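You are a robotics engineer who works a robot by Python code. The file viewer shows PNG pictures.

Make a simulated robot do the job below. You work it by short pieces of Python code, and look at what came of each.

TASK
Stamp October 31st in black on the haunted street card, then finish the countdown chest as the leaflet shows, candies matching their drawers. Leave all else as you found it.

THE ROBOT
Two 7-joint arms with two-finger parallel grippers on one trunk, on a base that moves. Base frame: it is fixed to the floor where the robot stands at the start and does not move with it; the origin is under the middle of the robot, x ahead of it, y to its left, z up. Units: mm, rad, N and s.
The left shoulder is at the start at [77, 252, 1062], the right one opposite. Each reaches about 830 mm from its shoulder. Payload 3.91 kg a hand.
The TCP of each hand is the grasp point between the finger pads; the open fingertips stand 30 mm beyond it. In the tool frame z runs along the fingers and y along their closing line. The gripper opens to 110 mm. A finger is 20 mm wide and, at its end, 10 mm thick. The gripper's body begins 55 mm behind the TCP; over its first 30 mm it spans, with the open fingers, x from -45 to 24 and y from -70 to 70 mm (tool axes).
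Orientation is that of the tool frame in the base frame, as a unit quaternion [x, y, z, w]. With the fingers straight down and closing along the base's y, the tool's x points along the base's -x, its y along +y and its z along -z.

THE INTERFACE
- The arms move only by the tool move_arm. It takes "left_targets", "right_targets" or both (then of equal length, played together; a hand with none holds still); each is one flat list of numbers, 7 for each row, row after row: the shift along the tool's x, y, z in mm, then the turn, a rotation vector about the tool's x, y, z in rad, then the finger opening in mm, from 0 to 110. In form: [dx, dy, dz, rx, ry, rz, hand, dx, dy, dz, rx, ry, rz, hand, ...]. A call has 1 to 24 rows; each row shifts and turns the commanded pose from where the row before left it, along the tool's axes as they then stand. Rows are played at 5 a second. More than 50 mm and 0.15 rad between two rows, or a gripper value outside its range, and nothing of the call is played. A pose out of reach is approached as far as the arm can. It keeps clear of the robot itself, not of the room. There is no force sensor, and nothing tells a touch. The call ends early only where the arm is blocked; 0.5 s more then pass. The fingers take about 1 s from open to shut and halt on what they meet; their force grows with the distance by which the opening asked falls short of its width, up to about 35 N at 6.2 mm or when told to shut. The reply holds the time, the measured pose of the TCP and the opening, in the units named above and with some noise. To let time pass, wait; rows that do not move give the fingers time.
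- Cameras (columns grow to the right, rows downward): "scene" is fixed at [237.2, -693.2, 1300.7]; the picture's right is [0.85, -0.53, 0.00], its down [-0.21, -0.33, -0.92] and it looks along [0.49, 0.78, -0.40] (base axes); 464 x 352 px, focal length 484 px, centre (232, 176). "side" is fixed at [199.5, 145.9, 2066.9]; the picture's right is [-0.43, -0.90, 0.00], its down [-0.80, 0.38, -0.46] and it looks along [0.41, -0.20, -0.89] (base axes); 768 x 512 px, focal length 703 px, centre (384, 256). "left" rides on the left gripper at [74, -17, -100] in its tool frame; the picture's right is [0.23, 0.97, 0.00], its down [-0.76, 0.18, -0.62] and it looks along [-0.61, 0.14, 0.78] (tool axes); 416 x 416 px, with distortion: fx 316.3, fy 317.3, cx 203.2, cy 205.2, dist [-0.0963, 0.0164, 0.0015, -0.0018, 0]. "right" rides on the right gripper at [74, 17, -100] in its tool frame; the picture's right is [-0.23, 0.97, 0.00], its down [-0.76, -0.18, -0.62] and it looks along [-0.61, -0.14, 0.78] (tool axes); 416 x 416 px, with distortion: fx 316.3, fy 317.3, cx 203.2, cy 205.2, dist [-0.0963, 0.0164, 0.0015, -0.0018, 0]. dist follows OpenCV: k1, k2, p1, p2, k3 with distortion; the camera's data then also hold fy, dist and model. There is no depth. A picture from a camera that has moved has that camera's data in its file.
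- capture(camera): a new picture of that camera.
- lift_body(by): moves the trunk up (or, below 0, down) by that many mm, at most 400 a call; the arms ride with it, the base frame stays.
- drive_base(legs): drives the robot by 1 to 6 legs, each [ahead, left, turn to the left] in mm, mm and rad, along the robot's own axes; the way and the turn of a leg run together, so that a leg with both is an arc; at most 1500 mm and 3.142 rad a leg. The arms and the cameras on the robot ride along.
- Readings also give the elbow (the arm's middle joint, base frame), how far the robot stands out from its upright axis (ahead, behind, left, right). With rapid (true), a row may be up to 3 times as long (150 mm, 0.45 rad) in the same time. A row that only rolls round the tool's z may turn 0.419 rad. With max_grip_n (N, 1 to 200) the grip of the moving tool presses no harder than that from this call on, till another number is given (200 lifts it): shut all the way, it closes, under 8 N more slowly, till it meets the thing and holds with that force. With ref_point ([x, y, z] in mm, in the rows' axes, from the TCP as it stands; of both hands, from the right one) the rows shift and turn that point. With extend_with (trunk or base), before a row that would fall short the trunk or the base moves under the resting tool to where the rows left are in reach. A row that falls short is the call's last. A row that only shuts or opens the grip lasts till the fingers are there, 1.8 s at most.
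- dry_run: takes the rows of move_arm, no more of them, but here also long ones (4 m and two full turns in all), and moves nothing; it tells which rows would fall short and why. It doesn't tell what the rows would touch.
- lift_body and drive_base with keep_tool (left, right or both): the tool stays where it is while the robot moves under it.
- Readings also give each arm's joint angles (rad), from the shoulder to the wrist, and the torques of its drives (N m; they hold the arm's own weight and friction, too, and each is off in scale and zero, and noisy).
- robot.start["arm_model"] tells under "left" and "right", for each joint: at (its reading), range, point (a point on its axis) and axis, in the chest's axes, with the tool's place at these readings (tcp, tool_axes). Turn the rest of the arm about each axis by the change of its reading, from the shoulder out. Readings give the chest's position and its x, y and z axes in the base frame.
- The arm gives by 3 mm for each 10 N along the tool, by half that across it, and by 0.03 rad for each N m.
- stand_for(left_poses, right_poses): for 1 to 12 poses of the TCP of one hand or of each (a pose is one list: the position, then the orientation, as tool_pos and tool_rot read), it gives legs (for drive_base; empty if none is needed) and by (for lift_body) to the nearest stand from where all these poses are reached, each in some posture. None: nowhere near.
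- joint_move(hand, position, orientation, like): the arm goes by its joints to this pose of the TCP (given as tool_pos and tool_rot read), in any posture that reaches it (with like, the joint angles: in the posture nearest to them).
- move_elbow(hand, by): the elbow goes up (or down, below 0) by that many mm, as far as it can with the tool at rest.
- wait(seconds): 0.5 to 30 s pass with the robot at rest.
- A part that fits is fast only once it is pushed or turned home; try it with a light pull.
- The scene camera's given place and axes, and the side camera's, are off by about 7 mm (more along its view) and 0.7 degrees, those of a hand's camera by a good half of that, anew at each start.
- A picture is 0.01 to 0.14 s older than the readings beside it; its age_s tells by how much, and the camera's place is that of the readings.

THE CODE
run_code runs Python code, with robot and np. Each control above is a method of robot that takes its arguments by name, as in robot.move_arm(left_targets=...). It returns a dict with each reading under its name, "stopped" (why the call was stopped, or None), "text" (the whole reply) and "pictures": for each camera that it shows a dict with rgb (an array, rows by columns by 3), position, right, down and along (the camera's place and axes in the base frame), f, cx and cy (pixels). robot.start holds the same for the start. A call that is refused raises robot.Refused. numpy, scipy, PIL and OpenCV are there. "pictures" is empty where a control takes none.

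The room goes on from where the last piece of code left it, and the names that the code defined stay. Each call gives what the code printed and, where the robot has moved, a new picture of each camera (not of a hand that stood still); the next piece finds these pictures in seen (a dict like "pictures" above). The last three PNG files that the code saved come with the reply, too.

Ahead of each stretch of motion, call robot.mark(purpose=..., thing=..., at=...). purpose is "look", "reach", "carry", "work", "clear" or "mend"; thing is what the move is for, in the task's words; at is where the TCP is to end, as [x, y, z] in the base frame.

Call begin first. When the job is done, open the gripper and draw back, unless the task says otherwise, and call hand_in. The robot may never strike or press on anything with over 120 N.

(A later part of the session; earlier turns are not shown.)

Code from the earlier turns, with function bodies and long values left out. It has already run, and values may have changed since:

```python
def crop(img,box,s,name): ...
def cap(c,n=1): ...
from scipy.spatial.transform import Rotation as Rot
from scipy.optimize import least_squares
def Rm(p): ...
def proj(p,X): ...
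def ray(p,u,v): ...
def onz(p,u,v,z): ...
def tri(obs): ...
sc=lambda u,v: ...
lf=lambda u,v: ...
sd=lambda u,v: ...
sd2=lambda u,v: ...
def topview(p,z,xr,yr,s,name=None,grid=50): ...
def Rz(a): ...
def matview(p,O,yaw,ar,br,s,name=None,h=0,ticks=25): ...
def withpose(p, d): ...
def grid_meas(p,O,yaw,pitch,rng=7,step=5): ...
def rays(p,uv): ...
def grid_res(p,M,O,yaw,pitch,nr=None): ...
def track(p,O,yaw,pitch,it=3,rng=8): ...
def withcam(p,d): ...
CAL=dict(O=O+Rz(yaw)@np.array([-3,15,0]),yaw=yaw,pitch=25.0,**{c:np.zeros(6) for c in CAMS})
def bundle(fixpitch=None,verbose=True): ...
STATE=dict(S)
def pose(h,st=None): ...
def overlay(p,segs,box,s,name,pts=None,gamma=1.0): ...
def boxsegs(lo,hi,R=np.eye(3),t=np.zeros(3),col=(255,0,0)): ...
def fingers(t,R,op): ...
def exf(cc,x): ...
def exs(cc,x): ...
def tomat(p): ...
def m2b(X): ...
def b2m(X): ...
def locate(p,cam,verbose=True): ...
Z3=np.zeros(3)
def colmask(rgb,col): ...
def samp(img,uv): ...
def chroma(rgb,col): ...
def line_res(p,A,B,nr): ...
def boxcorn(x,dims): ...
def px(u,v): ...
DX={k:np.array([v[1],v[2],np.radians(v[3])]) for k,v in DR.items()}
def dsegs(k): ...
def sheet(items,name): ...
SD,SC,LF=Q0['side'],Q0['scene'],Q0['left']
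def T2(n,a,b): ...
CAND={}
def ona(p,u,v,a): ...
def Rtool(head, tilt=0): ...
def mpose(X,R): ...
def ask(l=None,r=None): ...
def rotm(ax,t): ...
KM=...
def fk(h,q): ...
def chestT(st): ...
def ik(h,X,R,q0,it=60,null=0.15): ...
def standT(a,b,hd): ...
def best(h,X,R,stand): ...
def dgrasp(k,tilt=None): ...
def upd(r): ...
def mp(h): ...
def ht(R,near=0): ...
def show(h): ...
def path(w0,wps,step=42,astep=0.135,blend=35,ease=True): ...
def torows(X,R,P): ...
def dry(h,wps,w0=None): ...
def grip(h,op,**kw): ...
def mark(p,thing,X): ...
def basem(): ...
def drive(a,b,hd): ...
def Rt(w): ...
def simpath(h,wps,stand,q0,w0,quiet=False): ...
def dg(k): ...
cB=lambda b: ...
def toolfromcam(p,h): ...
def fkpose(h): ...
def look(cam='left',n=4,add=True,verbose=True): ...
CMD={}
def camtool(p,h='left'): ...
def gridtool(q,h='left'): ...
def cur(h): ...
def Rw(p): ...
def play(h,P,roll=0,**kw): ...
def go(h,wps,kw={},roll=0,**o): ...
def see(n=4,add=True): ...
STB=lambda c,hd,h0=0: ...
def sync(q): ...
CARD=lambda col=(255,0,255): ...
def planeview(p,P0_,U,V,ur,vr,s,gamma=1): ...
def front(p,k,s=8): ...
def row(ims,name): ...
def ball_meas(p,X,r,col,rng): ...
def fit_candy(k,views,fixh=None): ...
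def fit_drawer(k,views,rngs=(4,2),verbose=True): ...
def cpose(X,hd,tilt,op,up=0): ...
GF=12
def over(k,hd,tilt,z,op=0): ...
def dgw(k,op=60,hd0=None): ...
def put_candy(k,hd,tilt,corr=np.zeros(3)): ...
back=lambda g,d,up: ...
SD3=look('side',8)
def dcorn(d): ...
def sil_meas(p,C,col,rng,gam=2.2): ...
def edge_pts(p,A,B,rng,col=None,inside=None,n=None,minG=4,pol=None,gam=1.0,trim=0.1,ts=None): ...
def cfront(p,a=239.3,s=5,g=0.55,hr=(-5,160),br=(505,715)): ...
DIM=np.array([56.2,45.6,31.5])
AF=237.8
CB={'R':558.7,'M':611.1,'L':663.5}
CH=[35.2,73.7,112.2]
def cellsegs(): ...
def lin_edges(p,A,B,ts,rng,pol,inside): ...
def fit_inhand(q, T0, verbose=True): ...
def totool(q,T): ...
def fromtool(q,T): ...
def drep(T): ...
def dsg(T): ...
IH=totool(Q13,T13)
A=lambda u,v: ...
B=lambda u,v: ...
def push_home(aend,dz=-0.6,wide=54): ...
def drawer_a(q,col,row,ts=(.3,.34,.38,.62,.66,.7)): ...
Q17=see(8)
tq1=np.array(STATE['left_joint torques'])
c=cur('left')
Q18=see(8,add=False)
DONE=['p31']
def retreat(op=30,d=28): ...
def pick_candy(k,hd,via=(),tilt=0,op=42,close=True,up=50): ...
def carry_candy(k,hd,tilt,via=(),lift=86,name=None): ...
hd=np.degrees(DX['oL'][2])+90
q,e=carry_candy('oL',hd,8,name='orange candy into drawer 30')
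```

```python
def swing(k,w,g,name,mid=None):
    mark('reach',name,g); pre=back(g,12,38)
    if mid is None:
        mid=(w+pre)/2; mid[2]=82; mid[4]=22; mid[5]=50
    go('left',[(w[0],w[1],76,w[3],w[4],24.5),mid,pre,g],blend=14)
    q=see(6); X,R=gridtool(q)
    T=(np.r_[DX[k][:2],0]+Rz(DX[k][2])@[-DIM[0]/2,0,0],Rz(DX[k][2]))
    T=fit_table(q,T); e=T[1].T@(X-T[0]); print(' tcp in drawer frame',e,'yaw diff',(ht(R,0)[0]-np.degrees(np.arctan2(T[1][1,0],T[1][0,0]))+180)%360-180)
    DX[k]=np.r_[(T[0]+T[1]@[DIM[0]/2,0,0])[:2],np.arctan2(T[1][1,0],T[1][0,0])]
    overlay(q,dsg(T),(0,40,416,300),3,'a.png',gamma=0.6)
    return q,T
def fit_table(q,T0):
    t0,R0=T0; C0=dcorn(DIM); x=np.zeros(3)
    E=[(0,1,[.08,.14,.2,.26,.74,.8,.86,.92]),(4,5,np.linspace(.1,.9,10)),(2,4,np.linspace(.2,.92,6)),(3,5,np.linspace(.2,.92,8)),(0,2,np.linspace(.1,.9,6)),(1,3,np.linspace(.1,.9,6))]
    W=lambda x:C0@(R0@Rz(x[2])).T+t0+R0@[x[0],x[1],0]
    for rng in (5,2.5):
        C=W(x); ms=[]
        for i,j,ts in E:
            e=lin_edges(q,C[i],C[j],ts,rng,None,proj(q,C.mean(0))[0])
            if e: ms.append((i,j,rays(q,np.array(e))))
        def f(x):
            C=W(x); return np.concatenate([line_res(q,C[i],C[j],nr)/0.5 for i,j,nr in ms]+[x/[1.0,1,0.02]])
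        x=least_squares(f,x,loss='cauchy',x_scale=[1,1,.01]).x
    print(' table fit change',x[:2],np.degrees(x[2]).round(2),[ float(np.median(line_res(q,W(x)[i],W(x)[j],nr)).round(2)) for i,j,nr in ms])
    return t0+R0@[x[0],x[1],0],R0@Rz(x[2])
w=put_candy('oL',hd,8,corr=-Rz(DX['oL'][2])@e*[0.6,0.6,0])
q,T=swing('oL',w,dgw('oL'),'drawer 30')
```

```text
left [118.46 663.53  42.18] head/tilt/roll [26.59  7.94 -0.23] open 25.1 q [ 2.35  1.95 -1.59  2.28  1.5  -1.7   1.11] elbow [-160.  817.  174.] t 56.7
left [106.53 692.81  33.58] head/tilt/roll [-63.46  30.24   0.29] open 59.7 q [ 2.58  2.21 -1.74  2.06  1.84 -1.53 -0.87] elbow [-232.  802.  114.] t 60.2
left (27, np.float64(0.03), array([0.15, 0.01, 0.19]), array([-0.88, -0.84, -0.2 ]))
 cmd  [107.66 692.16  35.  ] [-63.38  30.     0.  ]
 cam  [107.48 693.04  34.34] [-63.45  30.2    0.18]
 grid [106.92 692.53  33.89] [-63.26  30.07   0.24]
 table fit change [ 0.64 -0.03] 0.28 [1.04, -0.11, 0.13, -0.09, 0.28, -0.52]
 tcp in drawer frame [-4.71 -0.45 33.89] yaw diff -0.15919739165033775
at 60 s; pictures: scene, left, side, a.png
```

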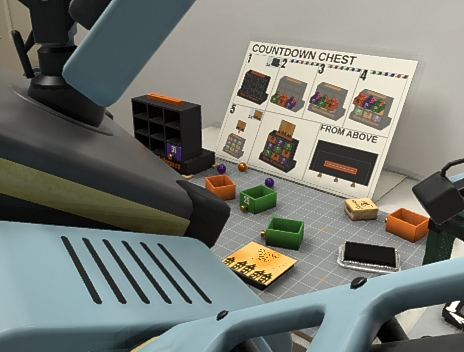

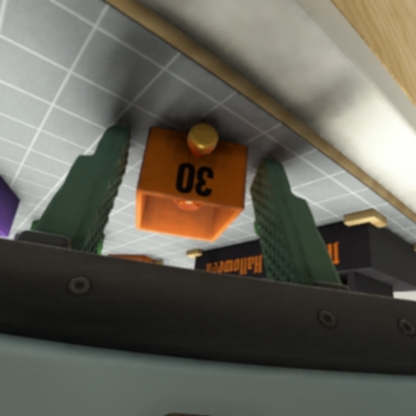

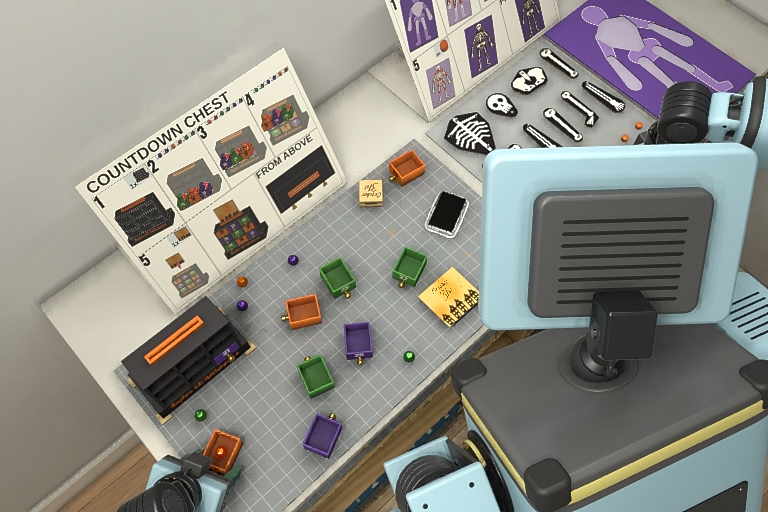

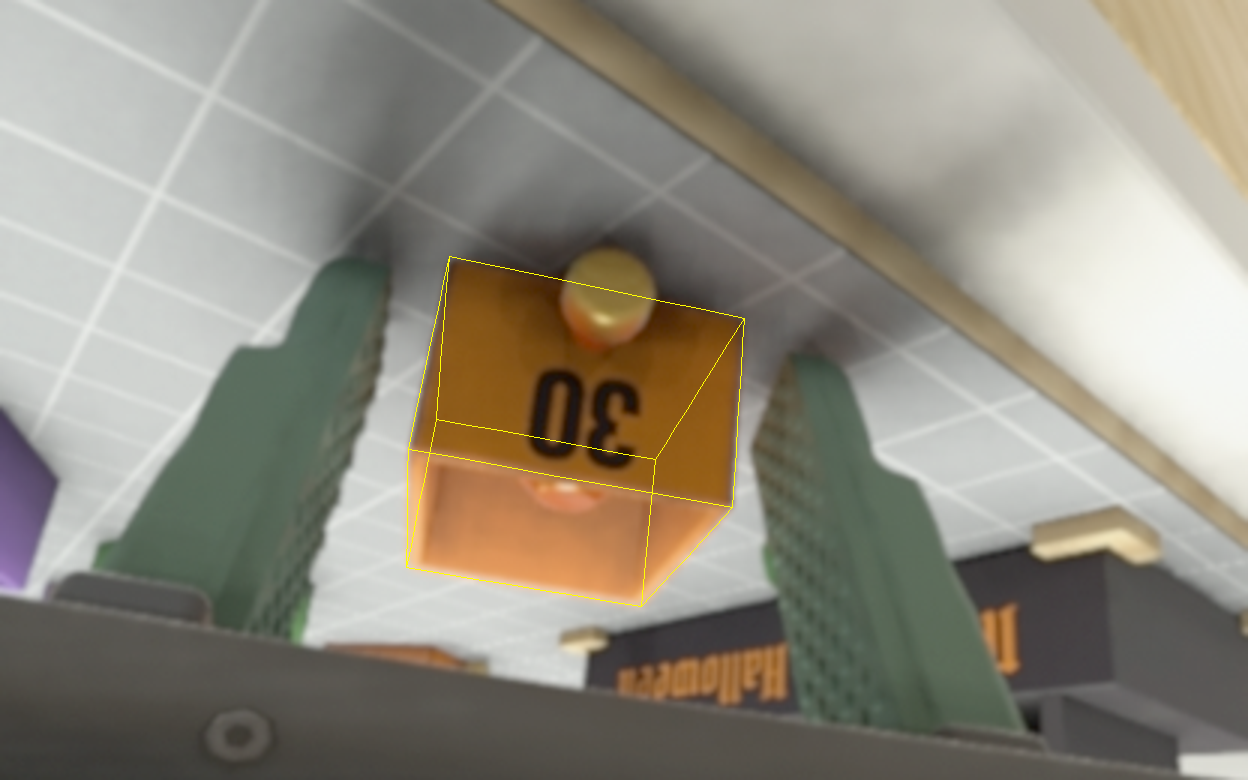

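```python
def take(T):
    global IH
    grip('left',34,max_grip_n=GF); q=see(8,add=False); X,R=gridtool(q)
    # the fingers centre and square the drawer
    hd=np.radians(ht(R)[0]); Rd=Rz(hd); e=Rd.T@(T[0]-X); t=X+Rd@[e[0],0.25,0]; t[2]=0
    T2_=fit_table(q,(t,Rd)); drep(T2_); IH=totool(q,T2_); print(' IH',IH[0]); return q
def tcp_for(col,row,gap):
    # tool pose that puts the drawer's back end gap mm before the cell
    Rd=np.eye(3); t=np.array([AF-gap-DIM[0],CB[col],CH[row]+1.25]); R=Rd@IH[1].T; X=t-R@IH[0]
    return X,R
def carry_drawer(col,row,via,name,bias=(0,0,0),op=34):
    X,R=tcp_for(col,row,5); hd,tl,rl=ht(R,0); X=X+bias
    mark('carry',name,X+[39,0,0]); c=cur('left')
    P=path(c,list(via)+[(X[0]-16,X[1],X[2]+2,hd,tl,op),(X[0]-4,X[1],X[2],hd,tl,op)],blend=14)
    play('left',np.vstack([P,np.r_[X,hd,tl,op]]),roll=rl); show('left')
    return check(col,row)
def check(col,row):
    q=see(8); T0=fromtool(q,IH); drep(T0); T=fit_inhand(q,T0); drep(T)
    e=(T[0]+T0[0])/2+(T[1]+T0[1])/2@[DIM[0],0,0]-[AF,CB[col],CH[row]+1.25]; print(' back end off the cell',e)
    overlay(q,dsg(T)+cellsegs(),(40,100,400,300),4,'a.png',gamma=0.5)
    return q,e
q=take(T); c=cur('left')
q,e=carry_drawer('M',0,[(c[0],c[1],70,c[3],30,34)],'drawer 30 into the bottom middle cell',bias=(0,-0.8,0))
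```

```text
left [106.72 692.75  33.48] head/tilt/roll [-63.49  30.29   0.19] open 45.8 q [ 2.58  2.21 -1.74  2.06  1.84 -1.53 -0.87] elbow [-232.  802.  114.] t 61.5
left (33, np.float64(0.037), array([0.09, 0.03, 0.07]), array([-0.96, -0.55,  0.22]))
 cmd  [107.66 692.16  35.  ] [-63.38  30.     0.  ]
 cam  [107.59 692.99  34.17] [-63.44  30.23   0.16]
 grid [106.72 692.6   34.22] [-63.37  30.13   0.17]
 table fit change [ 0.73 -0.35] 0.99 [0.1, -0.39, 0.08, -0.34, 0.51, 0.06]
 drawer front-bottom [109.14 687.56   0.  ] back-bottom [135.19 637.77   0.  ] ypr [-62.38   0.     0.  ]
 IH [12.35 -0.2  32.4 ]
left [168.93 612.08  70.98] head/tilt/roll [-1.22 30.21  0.06] open 45.7 q [ 2.48  1.93 -1.68  2.41  1.28 -1.43  0.79] elbow [-151.  817.  162.] t 64.0
left (37, np.float64(0.054), array([ 0.02, -0.01,  0.16]), array([-0.45, -1.31, -0.54]))
 cmd  [171.02 610.49  70.67] [-0.99 30.13  0.17]
 cam  [169.59 612.41  70.73] [-1.34 30.17  0.04]
 grid [169.11 611.44  70.21] [-1.18 30.18  0.06]
 drawer front-bottom [174.72 611.16  35.99] back-bottom [230.92 610.97  36.03] ypr [-0.19 -0.04 -0.11]
 in-hand change [-0.67  0.46 -0.22] [ 0.08 -0.14 -0.41] res [np.float64(0.02), np.float64(0.05), np.float64(-0.05), np.float64(0.13), np.float64(0.1), np.float64(-0.35)]
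 drawer front-bottom [174.05 611.62  35.77] back-bottom [230.25 611.03  35.95] ypr [-0.6  -0.19 -0.03]
 back end off the cell [-7.22 -0.1  -0.46]
at 64 s; pictures: scene, left, side, a.png
```

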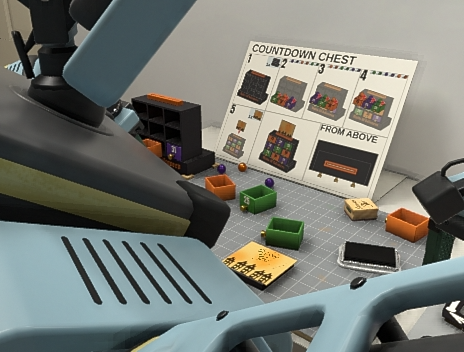

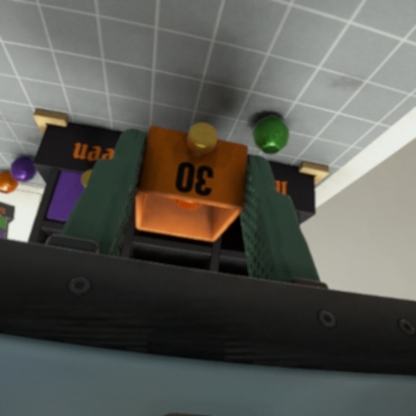

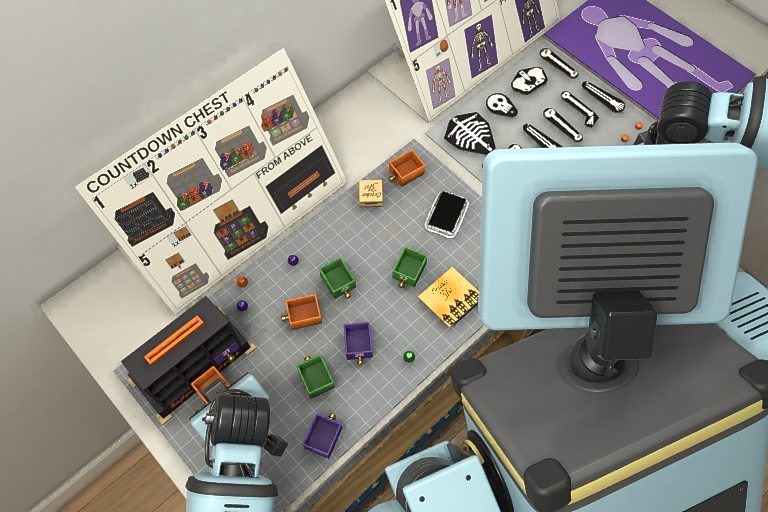

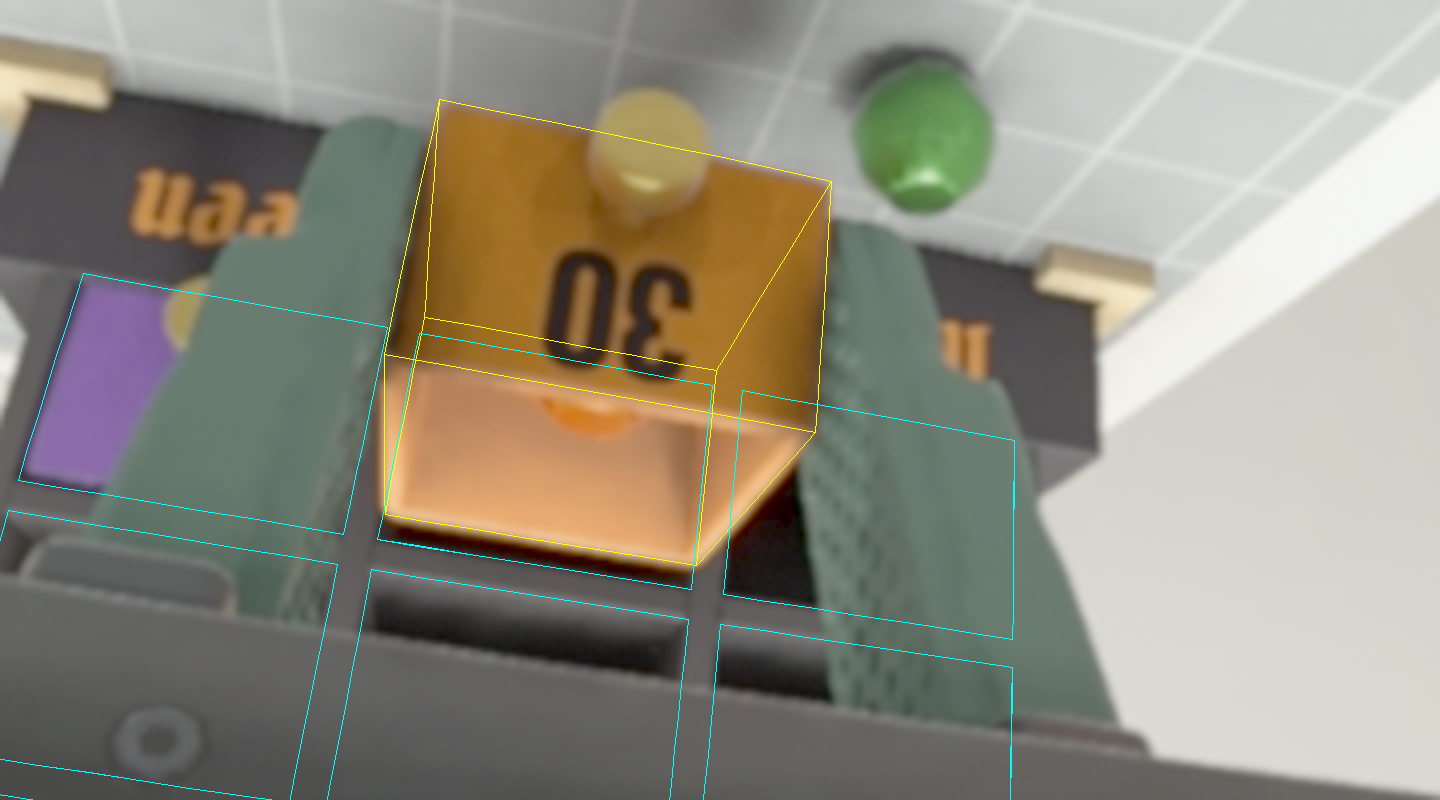

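```python
def insert(name,db=0,dh=0,dhd=0,aend=212.3):
    c=cur('left'); rl=ht(CMD['left'][1])[2]; w=c+[0,db,dh,dhd,0,0]; mark('work',name,np.r_[aend,w[1:3]])
    A_=[c[0]+2.5,c[0]+6,c[0]+10,c[0]+16,c[0]+24,aend-9,aend-3,aend]
    tq0=np.array(STATE['left_joint torques'])
    play('left',np.array([np.r_[a,w[1:]] for a in A_]),roll=rl); show('left')
    q=see(6); T=fromtool(q,IH); drep(T); print(' dtorque',np.array(STATE['left_joint torques'])-tq0)
    overlay(q,dsg(T)+cellsegs(),(40,60,400,300),3.5,'a.png',gamma=0.5); return q
q=insert('slide drawer 30 into its cell',db=-0.5,dh=0.2,dhd=0.5)
```

```text
left [209.96 610.29  69.88] head/tilt/roll [-0.6  30.36  0.11] open 45.7 q [ 2.44  1.81 -1.69  2.28  1.25 -1.39  0.81] elbow [-115.  811.  172.] t 66.0
left (15, np.float64(0.062), array([0.1 , 0.03, 0.18]), array([ 1.08, -0.97,  0.65]))
 cmd  [212.3  609.99  70.87] [-0.49 30.13  0.17]
 cam  [209.11 610.36  69.42] [-0.53 30.32  0.04]
 grid [210.12 609.84  70.03] [-0.35 30.28  0.13]
 drawer front-bottom [215.8  609.69  35.83] back-bottom [271.99 610.31  35.97] ypr [ 0.64 -0.15 -0.04]
 dtorque [ 1.24  0.24 -0.2  -0.02  0.14 -0.03 -0.01]
at 66 s; pictures: scene, left, side, a.png
```

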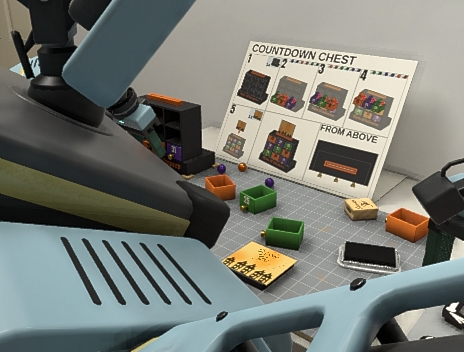

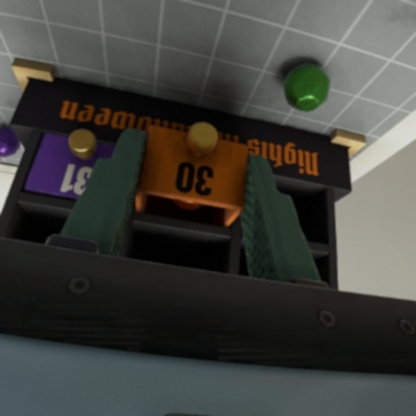

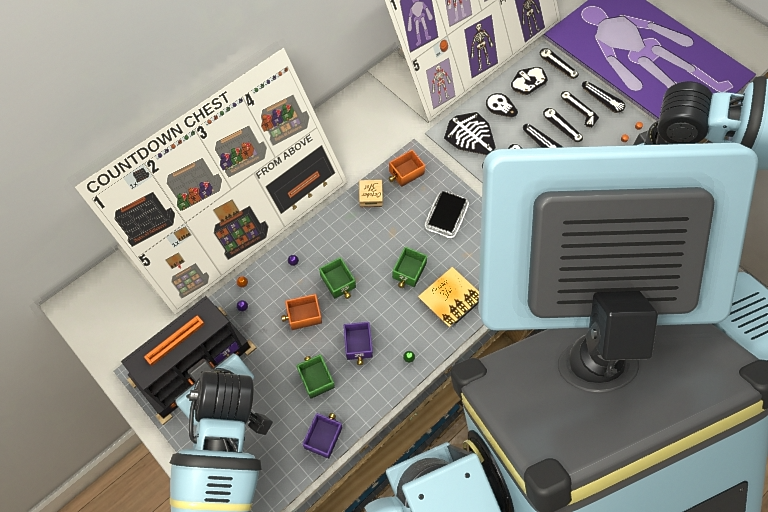

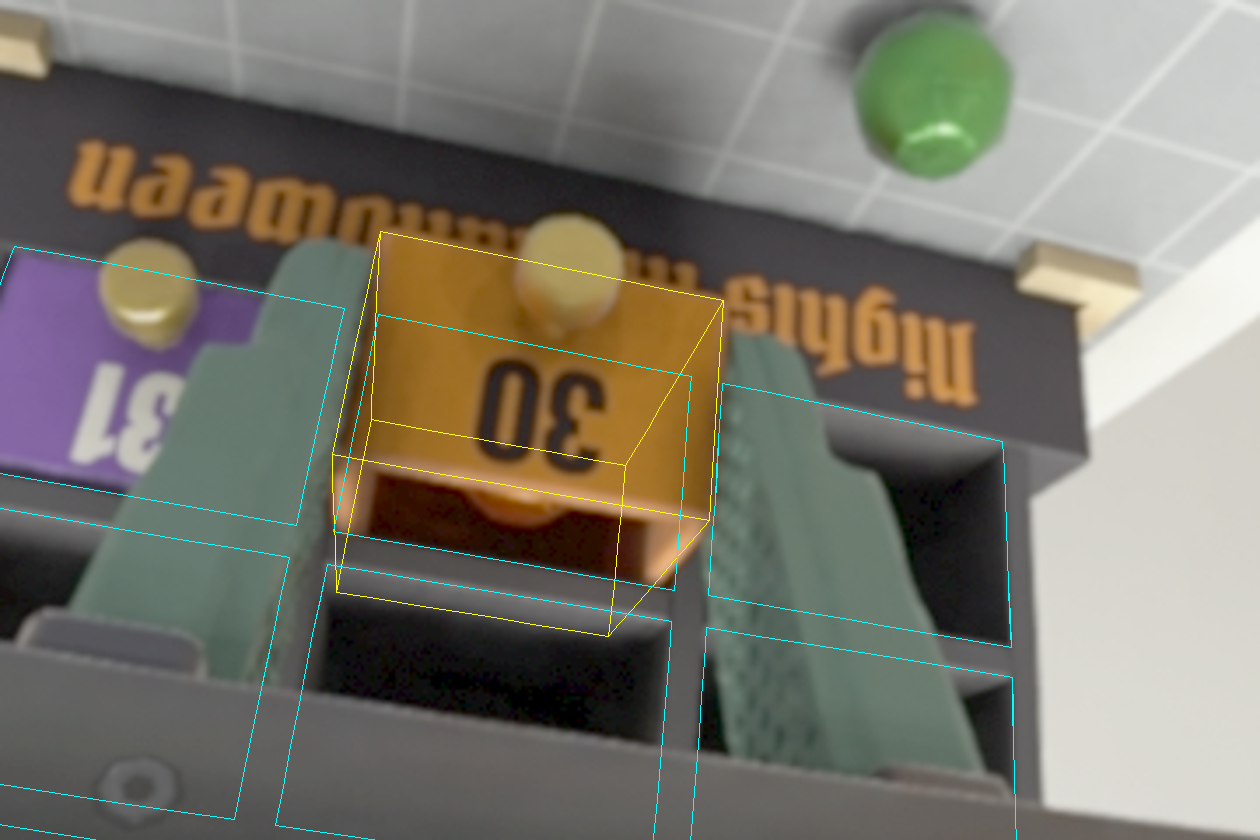

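```python
def home(name,col,rw,aend,db=0):
    c=cur('left'); mark('work',name,np.r_[213.4,c[1:3]]); tq0=np.array(STATE['left_joint torques'])
    push_home(aend)
    q=see(8,add=False); print(' dtorque',np.array(STATE['left_joint torques'])-tq0)
    cfront(q,a=AF,s=5,hr=(15,150),g=0.5).save('a.png'); return q
q=home('push drawer 30 home','M',0,216.0)
```

```text
left [214.15 612.33  70.18] head/tilt/roll [-0.34 29.93  0.23] open 24.6 q [ 2.46  1.8  -1.71  2.27  1.25 -1.39  0.81] elbow [-109.  811.  175.] t 70.8
left (18, np.float64(0.032), array([-0.02, -0.09,  0.03]), array([-0.5 , -0.33, -0.55]))
 cmd  [216.   609.99  70.27] [-0.49 30.13  0.  ]
 cam  [213.91 610.5   70.09] [-0.27 29.94  0.12]
 grid [213.47 610.22  69.71] [-0.24 30.03  0.1 ]
 dtorque [ 2.77 -1.55  1.88 -0.69 -1.15  0.99  0.01]
at 71 s; pictures: scene, left, side, a.png
```

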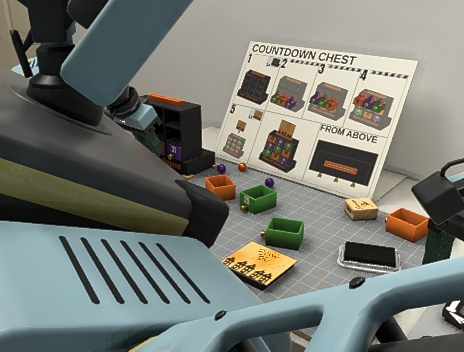

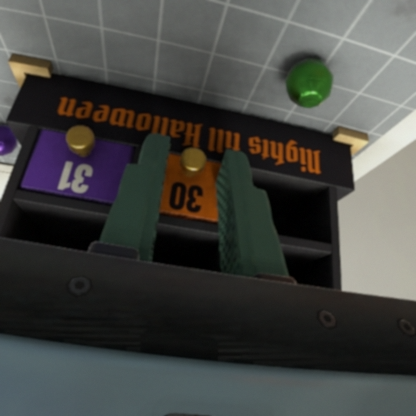

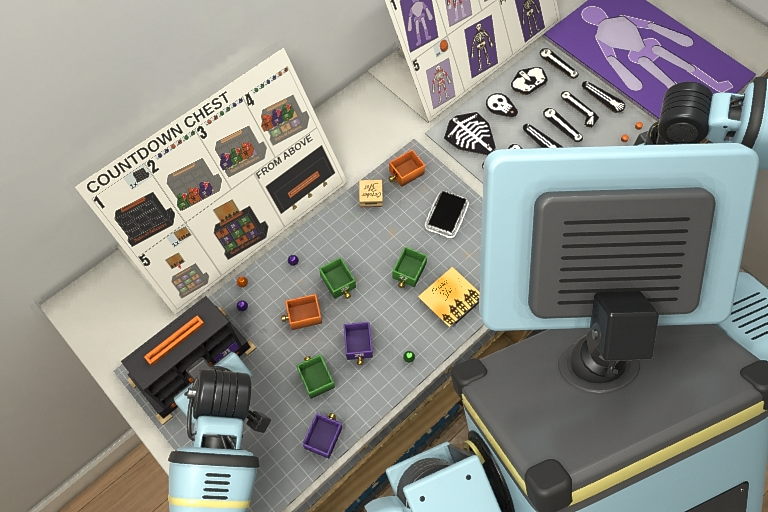

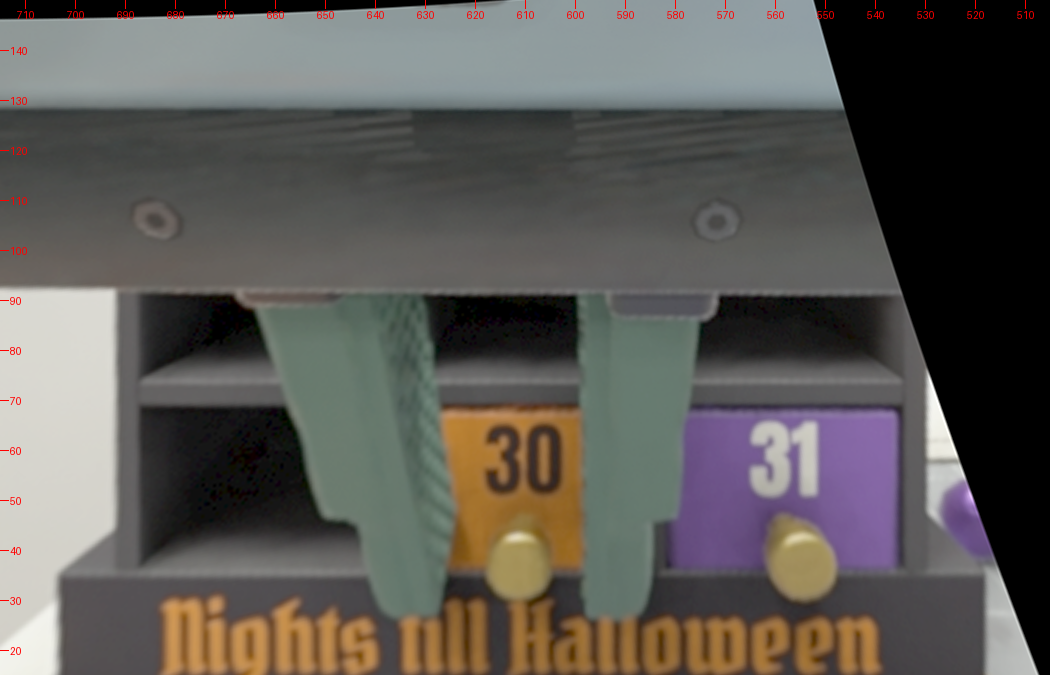

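```python
DONE.append('oL')
c=CAND['g_l']; w=cpose(c,0,16,42,0); mark('reach','green candy',w)
u=w+[-3,-4,36,0,4,0]
P=np.vstack([path(cur('left'),[retreat(28),u,w+[0,0,6,0,0,0]],blend=12),w]); play('left',P); show('left'); q=see()
X,R=gridtool(q); fit_candy('g_l',[q],10); e=R.T@(CAND['g_l']-X); print(e)
if abs(e[0])<4 and abs(e[1])<4 and 21<e[2]<27: grip('left',8,max_grip_n=GF)
hd=np.degrees(DX['g29'][2])-360+90; g=dgw('g29')
dry('left',[(180,650,86,0,16,8),(135,560,88,-45,8,8),over('g29',hd,0,60),over('g29',hd,0,20),over('g29',hd,0,60),back(g,12,36),g,g+[0,0,45,0,0,0],(130,560,90,-100,30,30),(150,663,75,0,30,30)])
```

```text
left [190.12 655.54  33.48] head/tilt/roll [ 0.1  16.16 -0.03] open 41.5 q [ 2.41  1.85 -1.72  2.15  1.41 -1.49  0.64] elbow [-128.  814.  171.] t 72.1
left (21, np.float64(0.044), array([-0.08,  0.08, -0.01]), array([-1.21, -0.64,  1.24]))
 cmd  [190.04 654.    34.03] [ 0. 16.  0.]
 cam  [191.33 655.59  33.61] [ 0.24 16.14  0.05]
 grid [190.02 654.84  34.7 ] [ 0.23 16.07 -0.02]
g_l [197.88 654.32  10.     9.67] [14]
[-0.71 -0.54 25.91]
left [189.5  656.57  33.08] head/tilt/roll [ 0.09 16.03 -0.13] open 20.2 q [ 2.41  1.85 -1.71  2.15  1.41 -1.49  0.64] elbow [-125.  814.  173.] t 74.3
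13 rows: every row is in reach
at 74 s; pictures: scene, left, side
```

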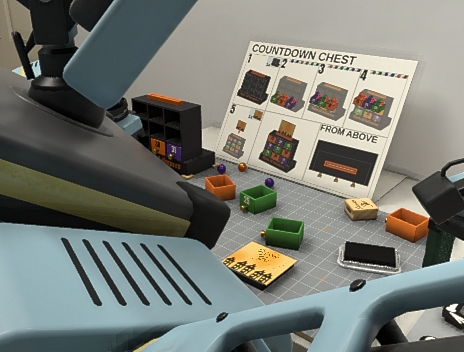

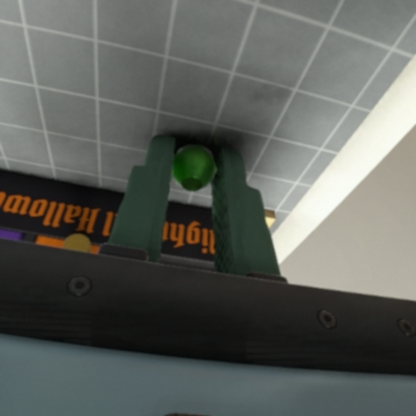

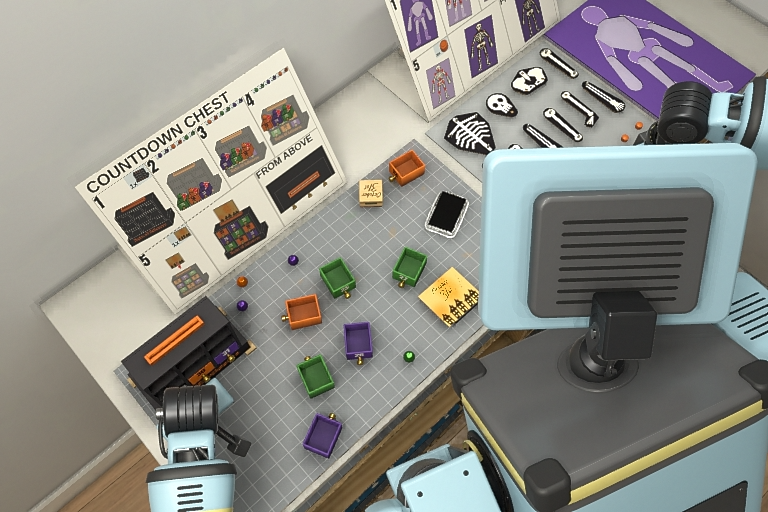

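```python
c=cur('left'); mark('carry','green candy into drawer 29',over('g29',hd,8,19.5))
go('left',[(c[0]-8,c[1]-3,72,0,16,8),(140,575,88,-42,12,8),over('g29',hd,8,66,8),over('g29',hd,8,46,8)],blend=20)
q=see(6); X,R=gridtool(q); old=DX['g29'].copy(); fit_drawer('g29',[q,SD3]); e=Rz(DX['g29'][2]).T@(X+25*R[:,2]-np.r_[DX['g29'][:2],46]); print(e)
overlay(q,dsegs('g29'),(0,0,416,300),2.5,'a.png',gamma=0.7)
def armpts(X,R,elb_h=None,q0=None):
    t,C=chestT(STATE); Rb=Rz(CAL['yaw']); q,err,mg,P=ik('left',C.T@(m2b(X)-t),C.T@Rb@R,q0 if q0 is not None else STATE['left_joint angles'],it=30,null=0.0)
    return q,err,b2m(P@C.T+t)
def chest_dist(P):
    lo=np.array([237,529,0]);hi=np.array([299,692,160]); L=P[4]+np.linspace(-0.3,1,27)[:,None]*(P[5]-P[4])
    return np.linalg.norm(L-np.clip(L,lo,hi),axis=1).min()
qq=np.array(STATE['left_joint angles'])
for hh,tl in [(-130,15),(-160,25),(-197.6,30)]:
    qq,err,P=armpts(g[:3],Rtool(hh,tl),q0=qq); print(qq,err,P[3].round(),P[5].round(),chest_dist(P))
```

```text
left [114.73 475.52  69.08] head/tilt/roll [-107.62    8.36    0.27] open 20.2 q [ 2.38  1.48 -1.61  2.34  1.83 -1.59 -0.67] elbow [-14. 775. 209.] t 78.1
left (45, np.float64(0.041), array([ 0.08,  0.05, -0.01]), array([ 0.1 , -0.81,  0.95]))
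 cmd  [115.49 472.05  69.77] [-107.64    8.      0.  ]
 cam  [114.79 474.35  69.25] [-107.61    8.2     0.29]
 grid [114.81 473.67  70.08] [-107.62    8.14    0.22]
g29 [114.68 468.55] 162.5 moved [ 0.21 -0.32] 0.1 97 0.21
[ 1.33 -1.38 -0.66]
[ 2.29  1.39 -1.67  2.16  1.87 -1.5  -1.17] 1.8448619473380995e-13 [ 12. 758. 207.] [176. 497. 218.] 90.26001642754834
[ 2.25  1.28 -1.68  2.    2.04 -1.64 -1.73] 2.882279488115982e-13 [ 40. 737. 208.] [220. 487. 207.] 59.5033104376642
[ 2.23  1.12 -1.69  1.92  2.   -1.88 -2.26] 1.9198282228728074e-13 [ 79. 697. 210.] [235. 431. 199.] 60.81956946428258
at 78 s; pictures: scene, left, side, a.png
```

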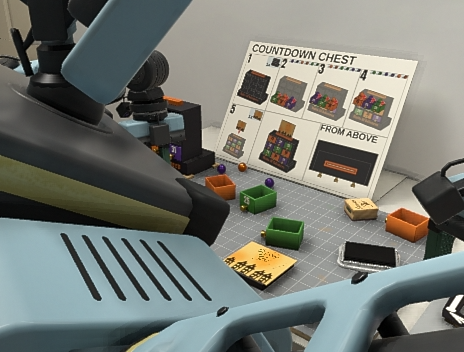

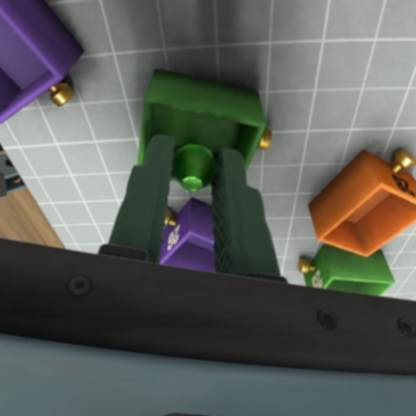

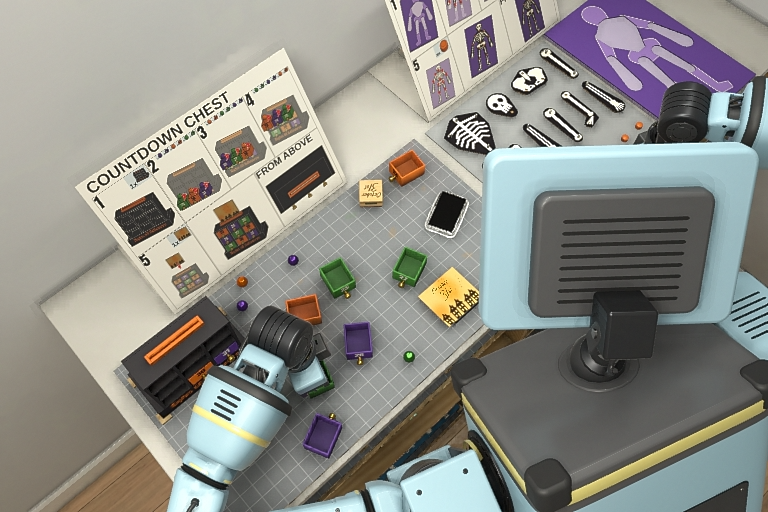

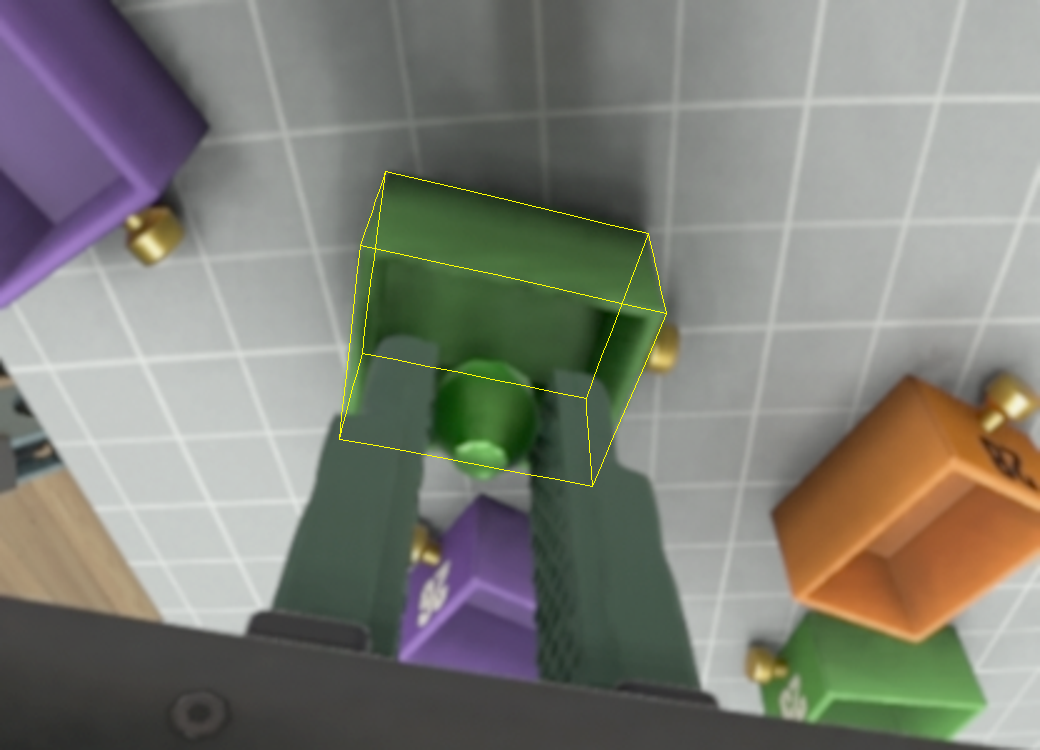

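```python
def boxpts(lo,hi,d=10):
    ax=[np.linspace(l,h,max(2,int(np.ceil((h-l)/d))+1)) for l,h in zip(lo,hi)]
    G=np.array(np.meshgrid(*ax)).reshape(3,-1).T; return G[((G==lo)|(G==hi)).any(1)]
BODY={'body':np.vstack([boxpts((-45,-70,-85),(24,70,-55)),boxpts((-45,-58,-120),(30,58,-85))]),'cam':np.vstack([boxpts((60,-38,-128),(100,2,-88)),boxpts((24,-27,-125),(60,-7,-95))]),
 'flange':np.array([(48*np.cos(t),48*np.sin(t),z) for t in np.arange(16)*np.pi/8 for z in range(-230,-110,15)])}
def obstacles(skip=()):
    O_={'chest':((237,529,0),(299,692,150),np.eye(3),Z3),'holder':((257,553,150),(279,668,160),np.eye(3),Z3),'plinth':((237,518,0),(330,703,35),np.eye(3),Z3),
     'leaflet':((0,160,0),(8,580,300),Rot.from_rotvec([0,np.radians(30.3),0]).as_matrix(),np.array([381.7,0,-3])),
     'stamp':((-24,-23,0),(24,23,25),Rz(np.radians(138.5)),np.array([325,150,0])),'pad':((-48,-33,0),(48,33,16),Rz(np.radians(114)),np.array([193.6,70.8,0])),'card':((22,147,0),(104,237,14),np.eye(3),Z3),'mat':((-30,-400,-50),(500,750,0),np.eye(3),Z3)}
    for k in DX:
        if k not in DONE:
            O_[k]=((-28,-23,0),(28,23,32),Rz(DX[k][2]),np.r_[DX[k][:2],0]); O_[k+'k']=((-45,-6.5,2),(-28,6.5,15),Rz(DX[k][2]),np.r_[DX[k][:2],0])
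    for k in CAND:
        if k not in USED: O_[k]=((-9,-9,0),(9,9,20),np.eye(3),CAND[k]*[1,1,0])
    for n,(col,rw) in zip(DONE,ORDER): O_[n+'K']=((221,CB[col]-6.5,CH[rw]+2),(238,CB[col]+6.5,CH[rw]+15),np.eye(3),Z3)
    return {k:v for k,v in O_.items() if k not in skip}
ORDER=[(c,r) for r in range(3) for c in 'RML']; USED=['p_r','o_mid','g_l']
def bdist(Pt,o):
    L=(Pt-o[3])@o[2]; return np.linalg.norm(L-np.clip(L,o[0],o[1]),axis=1)
def clear(P,held=None,skip=(),lim=14,q0=None,arm=True,wid=None):
    O_=obstacles(skip); res={}; qq=np.array(STATE['left_joint angles'] if q0 is None else q0); worst=(0,9)
    for i,p in enumerate(P):
        R=Rtool(p[3],p[4]); o=max(p[5],wid or 0)/2
        parts=dict(BODY); parts['fing']=np.vstack([boxpts((-10,o,8),(10,o+10,30),6),boxpts((-10,-o-10,8),(10,-o,30),6),boxpts((-12,o,-55),(12,o+17,8)),boxpts((-12,-o-17,-55),(12,-o,8))])
        if held is not None: parts['held']=held
        parts={k:(v@R.T+p[:3],0) for k,v in parts.items()}
        if arm:
            qq,err,J=armpts(p[:3],R,q0=qq); lo,hi=KM['left']['rg'].T; worst=(max(worst[0],err),min(worst[1],np.minimum(qq-lo,hi-qq).min()))
            parts['forearm']=(J[4]+np.linspace(0,1,15)[:,None]*(J[5]-J[4]),58); parts['elbow']=(J[3][None],62)
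        for a,(Pt,r) in parts.items():
            for b,ob in O_.items():
                d=bdist(Pt,ob).min()-r
                if d<res.get((a,b),(1e9,))[0]: res[(a,b)]=(d,i)
    print(len(P),'rows; close:',['%s-%s %.0f@%d'%(*k,*v) for k,v in sorted(res.items(),key=lambda kv:kv[1][0]) if v[0]<lim],'ik err %.1f margin %.2f'%worst,qq)
    return qq
def heldpts(): return boxpts((0,-23,0),(56,23,32))@IH[1].T+IH[0]
g=dgw('g29'); w=over('g29',hd,8,19.5,24.5)
SW=[(w[0],w[1],78,w[3],w[4],24.5),(118,455,88,-165,12,50),back(g,8,42)+[0,0,0,0,-3,0],g]
qq=clear(path(w,SW,blend=14,step=20),skip=['g29','g29k'],lim=25)
CW=[g*[1,1,1,1,1,0]+[-4,0,42,0,0,46],(105,450,98,-170,30,46),(95,520,100,-85,30,46),(140,640,84,-12,30,46),(155,663,73,0,30,46),(171,663,71,0,30,46)]
clear(path(g*[1,1,1,1,1,0]+[0,0,0,0,0,46],CW,blend=14,step=20),heldpts(),skip=['g29','g29k'],lim=25,q0=qq);
```

```text
17 rows; close: ['fing-mat 4@16', 'forearm-chest 9@16', 'cam-chest 15@9', 'fing-p26 16@16', 'body-chest 24@13', 'forearm-holder 25@16'] ik err 0.0 margin 0.08 [ 2.21  1.12 -1.66  1.92  2.   -1.89 -2.25]
30 rows; close: ['cam-chest 4@6', 'held-chest 4@29', 'held-plinth 4@29', 'held-mat 11@0', 'fing-mat 15@0', 'held-oLK 15@27', 'forearm-chest 17@0'] ik err 0.0 margin 0.07 [ 2.27  2.02 -1.52  2.31  1.34 -1.32  0.65]
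at 78 s; pictures: none, as the robot has not moved
```

```python
w=put_candy('g29',hd,8,corr=-Rz(DX['g29'][2])@e*[0.5,0.5,0]+[0,0,1])
mark('reach','drawer 29',g)
go('left',[(w[0],w[1],78,w[3],w[4],24.5)])
r=upd(robot.move_elbow(hand='left',by=70)); show('left')
SW=[(114,450,88,-165,12,50),back(g,8,42)+[0,0,0,0,-3,0],g]
qq=clear(path(cur('left'),SW,blend=14,step=20),skip=['g29','g29k'],lim=25)
dry('left',SW)
```

```text
left [116.39 474.79  43.38] head/tilt/roll [-107.54    8.35    0.26] open 24.0 q [ 2.32  1.48 -1.64  2.34  1.76 -1.53 -0.68] elbow [-14. 773. 206.] t 79.6
left [115.61 472.94  76.88] head/tilt/roll [-107.53    8.27    0.34] open 24.0 q [ 2.37  1.46 -1.57  2.33  1.84 -1.61 -0.66] elbow [-13. 773. 212.] t 80.4
left [115.73 473.01  76.48] head/tilt/roll [-107.54    8.11    0.18] open 24.0 q [ 2.82  1.45 -2.03  2.33  1.87 -1.57 -0.67] elbow [-13. 772. 225.] t 82.1
15 rows; close: ['fing-mat 4@14', 'fing-p26 16@14', 'forearm-chest 20@14', 'cam-chest 22@7', 'body-chest 24@12'] ik err 0.0 margin 0.15 [ 2.54  1.07 -2.06  1.92  2.09 -1.75 -2.32]
3 rows: every row is in reach
at 82 s; pictures: scene, left, side
```

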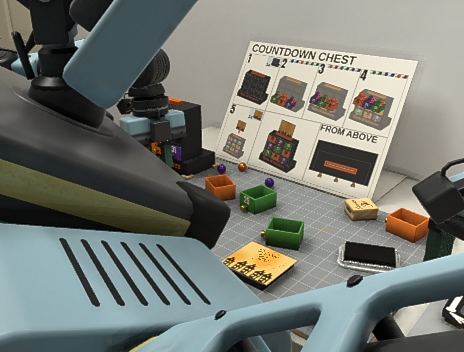

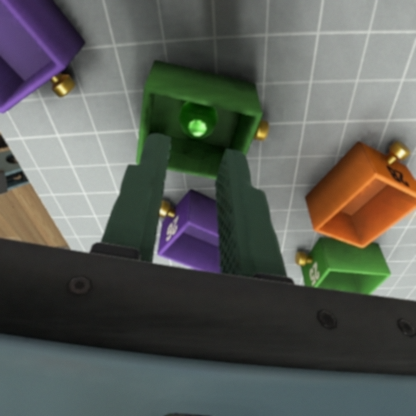

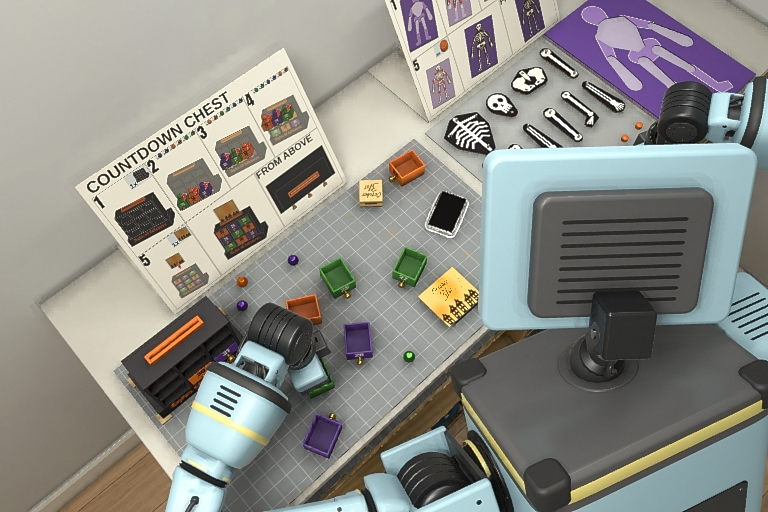

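```python
go('left',SW[:2],blend=14)
qq=clear(path(cur('left'),SW[2:],blend=14,step=20),skip=['g29','g29k'],lim=30)
q=see(4); fit_drawer('g29',[q,SD3,LF])
```

```text
left [151.06 458.33  77.68] head/tilt/roll [-197.73   26.82    0.22] open 59.3 q [ 2.5   1.1  -1.86  1.92  2.09 -1.87 -2.28] elbow [ 74. 699. 247.] t 85.4
4 rows; close: ['fing-mat 4@3', 'forearm-chest 16@3', 'fing-p26 16@3', 'body-chest 24@0'] ik err 0.0 margin 0.15 [ 2.43  1.1  -1.91  1.92  2.06 -1.81 -2.29]
left (50, np.float64(0.044), array([-0.03, -0.03, -0.04]), array([0.44, 0.01, 0.08]))
 cmd  [152.35 456.68  77.  ] [-197.49   27.      0.  ]
 cam  [152.06 458.72  77.26] [-197.57   26.95    0.25]
 grid [152.54 458.77  77.27] [-197.62   26.92    0.27]
g29 [114.7 469.3] 163.3 moved [0.02 0.75] 0.8 186 0.3
at 85 s; pictures: scene, left, side
```

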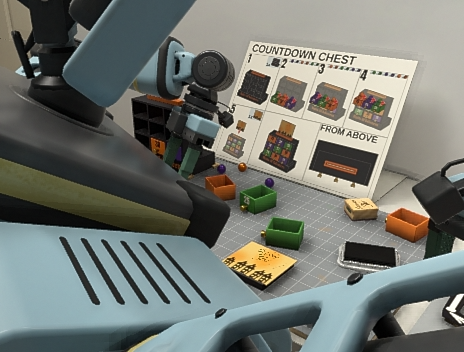

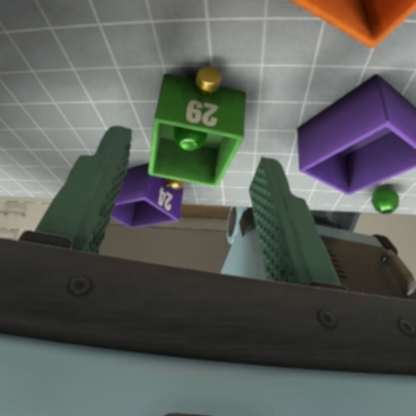

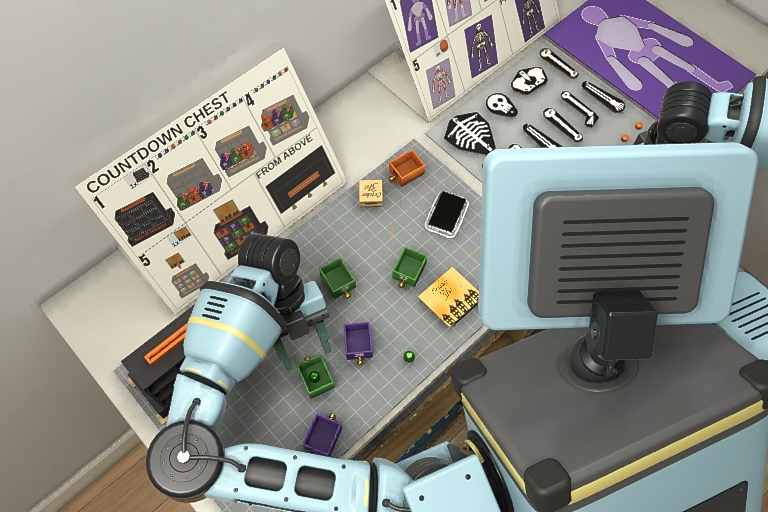

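```python
def arrive(k):
    q=see(6); X,R=gridtool(q)
    T=(np.r_[DX[k][:2],0]+Rz(DX[k][2])@[-DIM[0]/2,0,0],Rz(DX[k][2]))
    T=fit_table(q,T); e=T[1].T@(X-T[0]); print(' tcp in drawer frame',e,'yaw diff',(ht(R,0)[0]-np.degrees(np.arctan2(T[1][1,0],T[1][0,0]))+180)%360-180)
    overlay(q,dsg(T),(0,40,416,300),3,'a.png',gamma=0.6)
    return q,T
g=dgw('g29')+[0,-1.2,0,0,0,0]
go('left',[g],step=25)
q,T=arrive('g29')
```

```text
left [142.43 461.54  33.88] head/tilt/roll [-196.7    29.8     0.07] open 59.3 q [ 2.41  1.11 -1.89  1.93  2.05 -1.81 -2.28] elbow [ 77. 699. 230.] t 86.4
left (20, np.float64(0.06), array([ 0.01, -0.19,  0.05]), array([1.1 , 0.76, 0.8 ]))
 cmd  [144.87 459.05  35.  ] [-196.7   30.     0. ]
 cam  [143.53 461.04  34.11] [-196.63   29.8     0.12]
 grid [144.77 461.7   34.55] [-196.58   29.62    0.05]
 table fit change [ 0.18 -0.03] -0.32 [-0.06, 0.39, -0.1, 0.09, 0.02, 0.04]
 tcp in drawer frame [-3.06 -1.35 34.55] yaw diff 0.44492982135221837
at 86 s; pictures: scene, left, side, a.png
```

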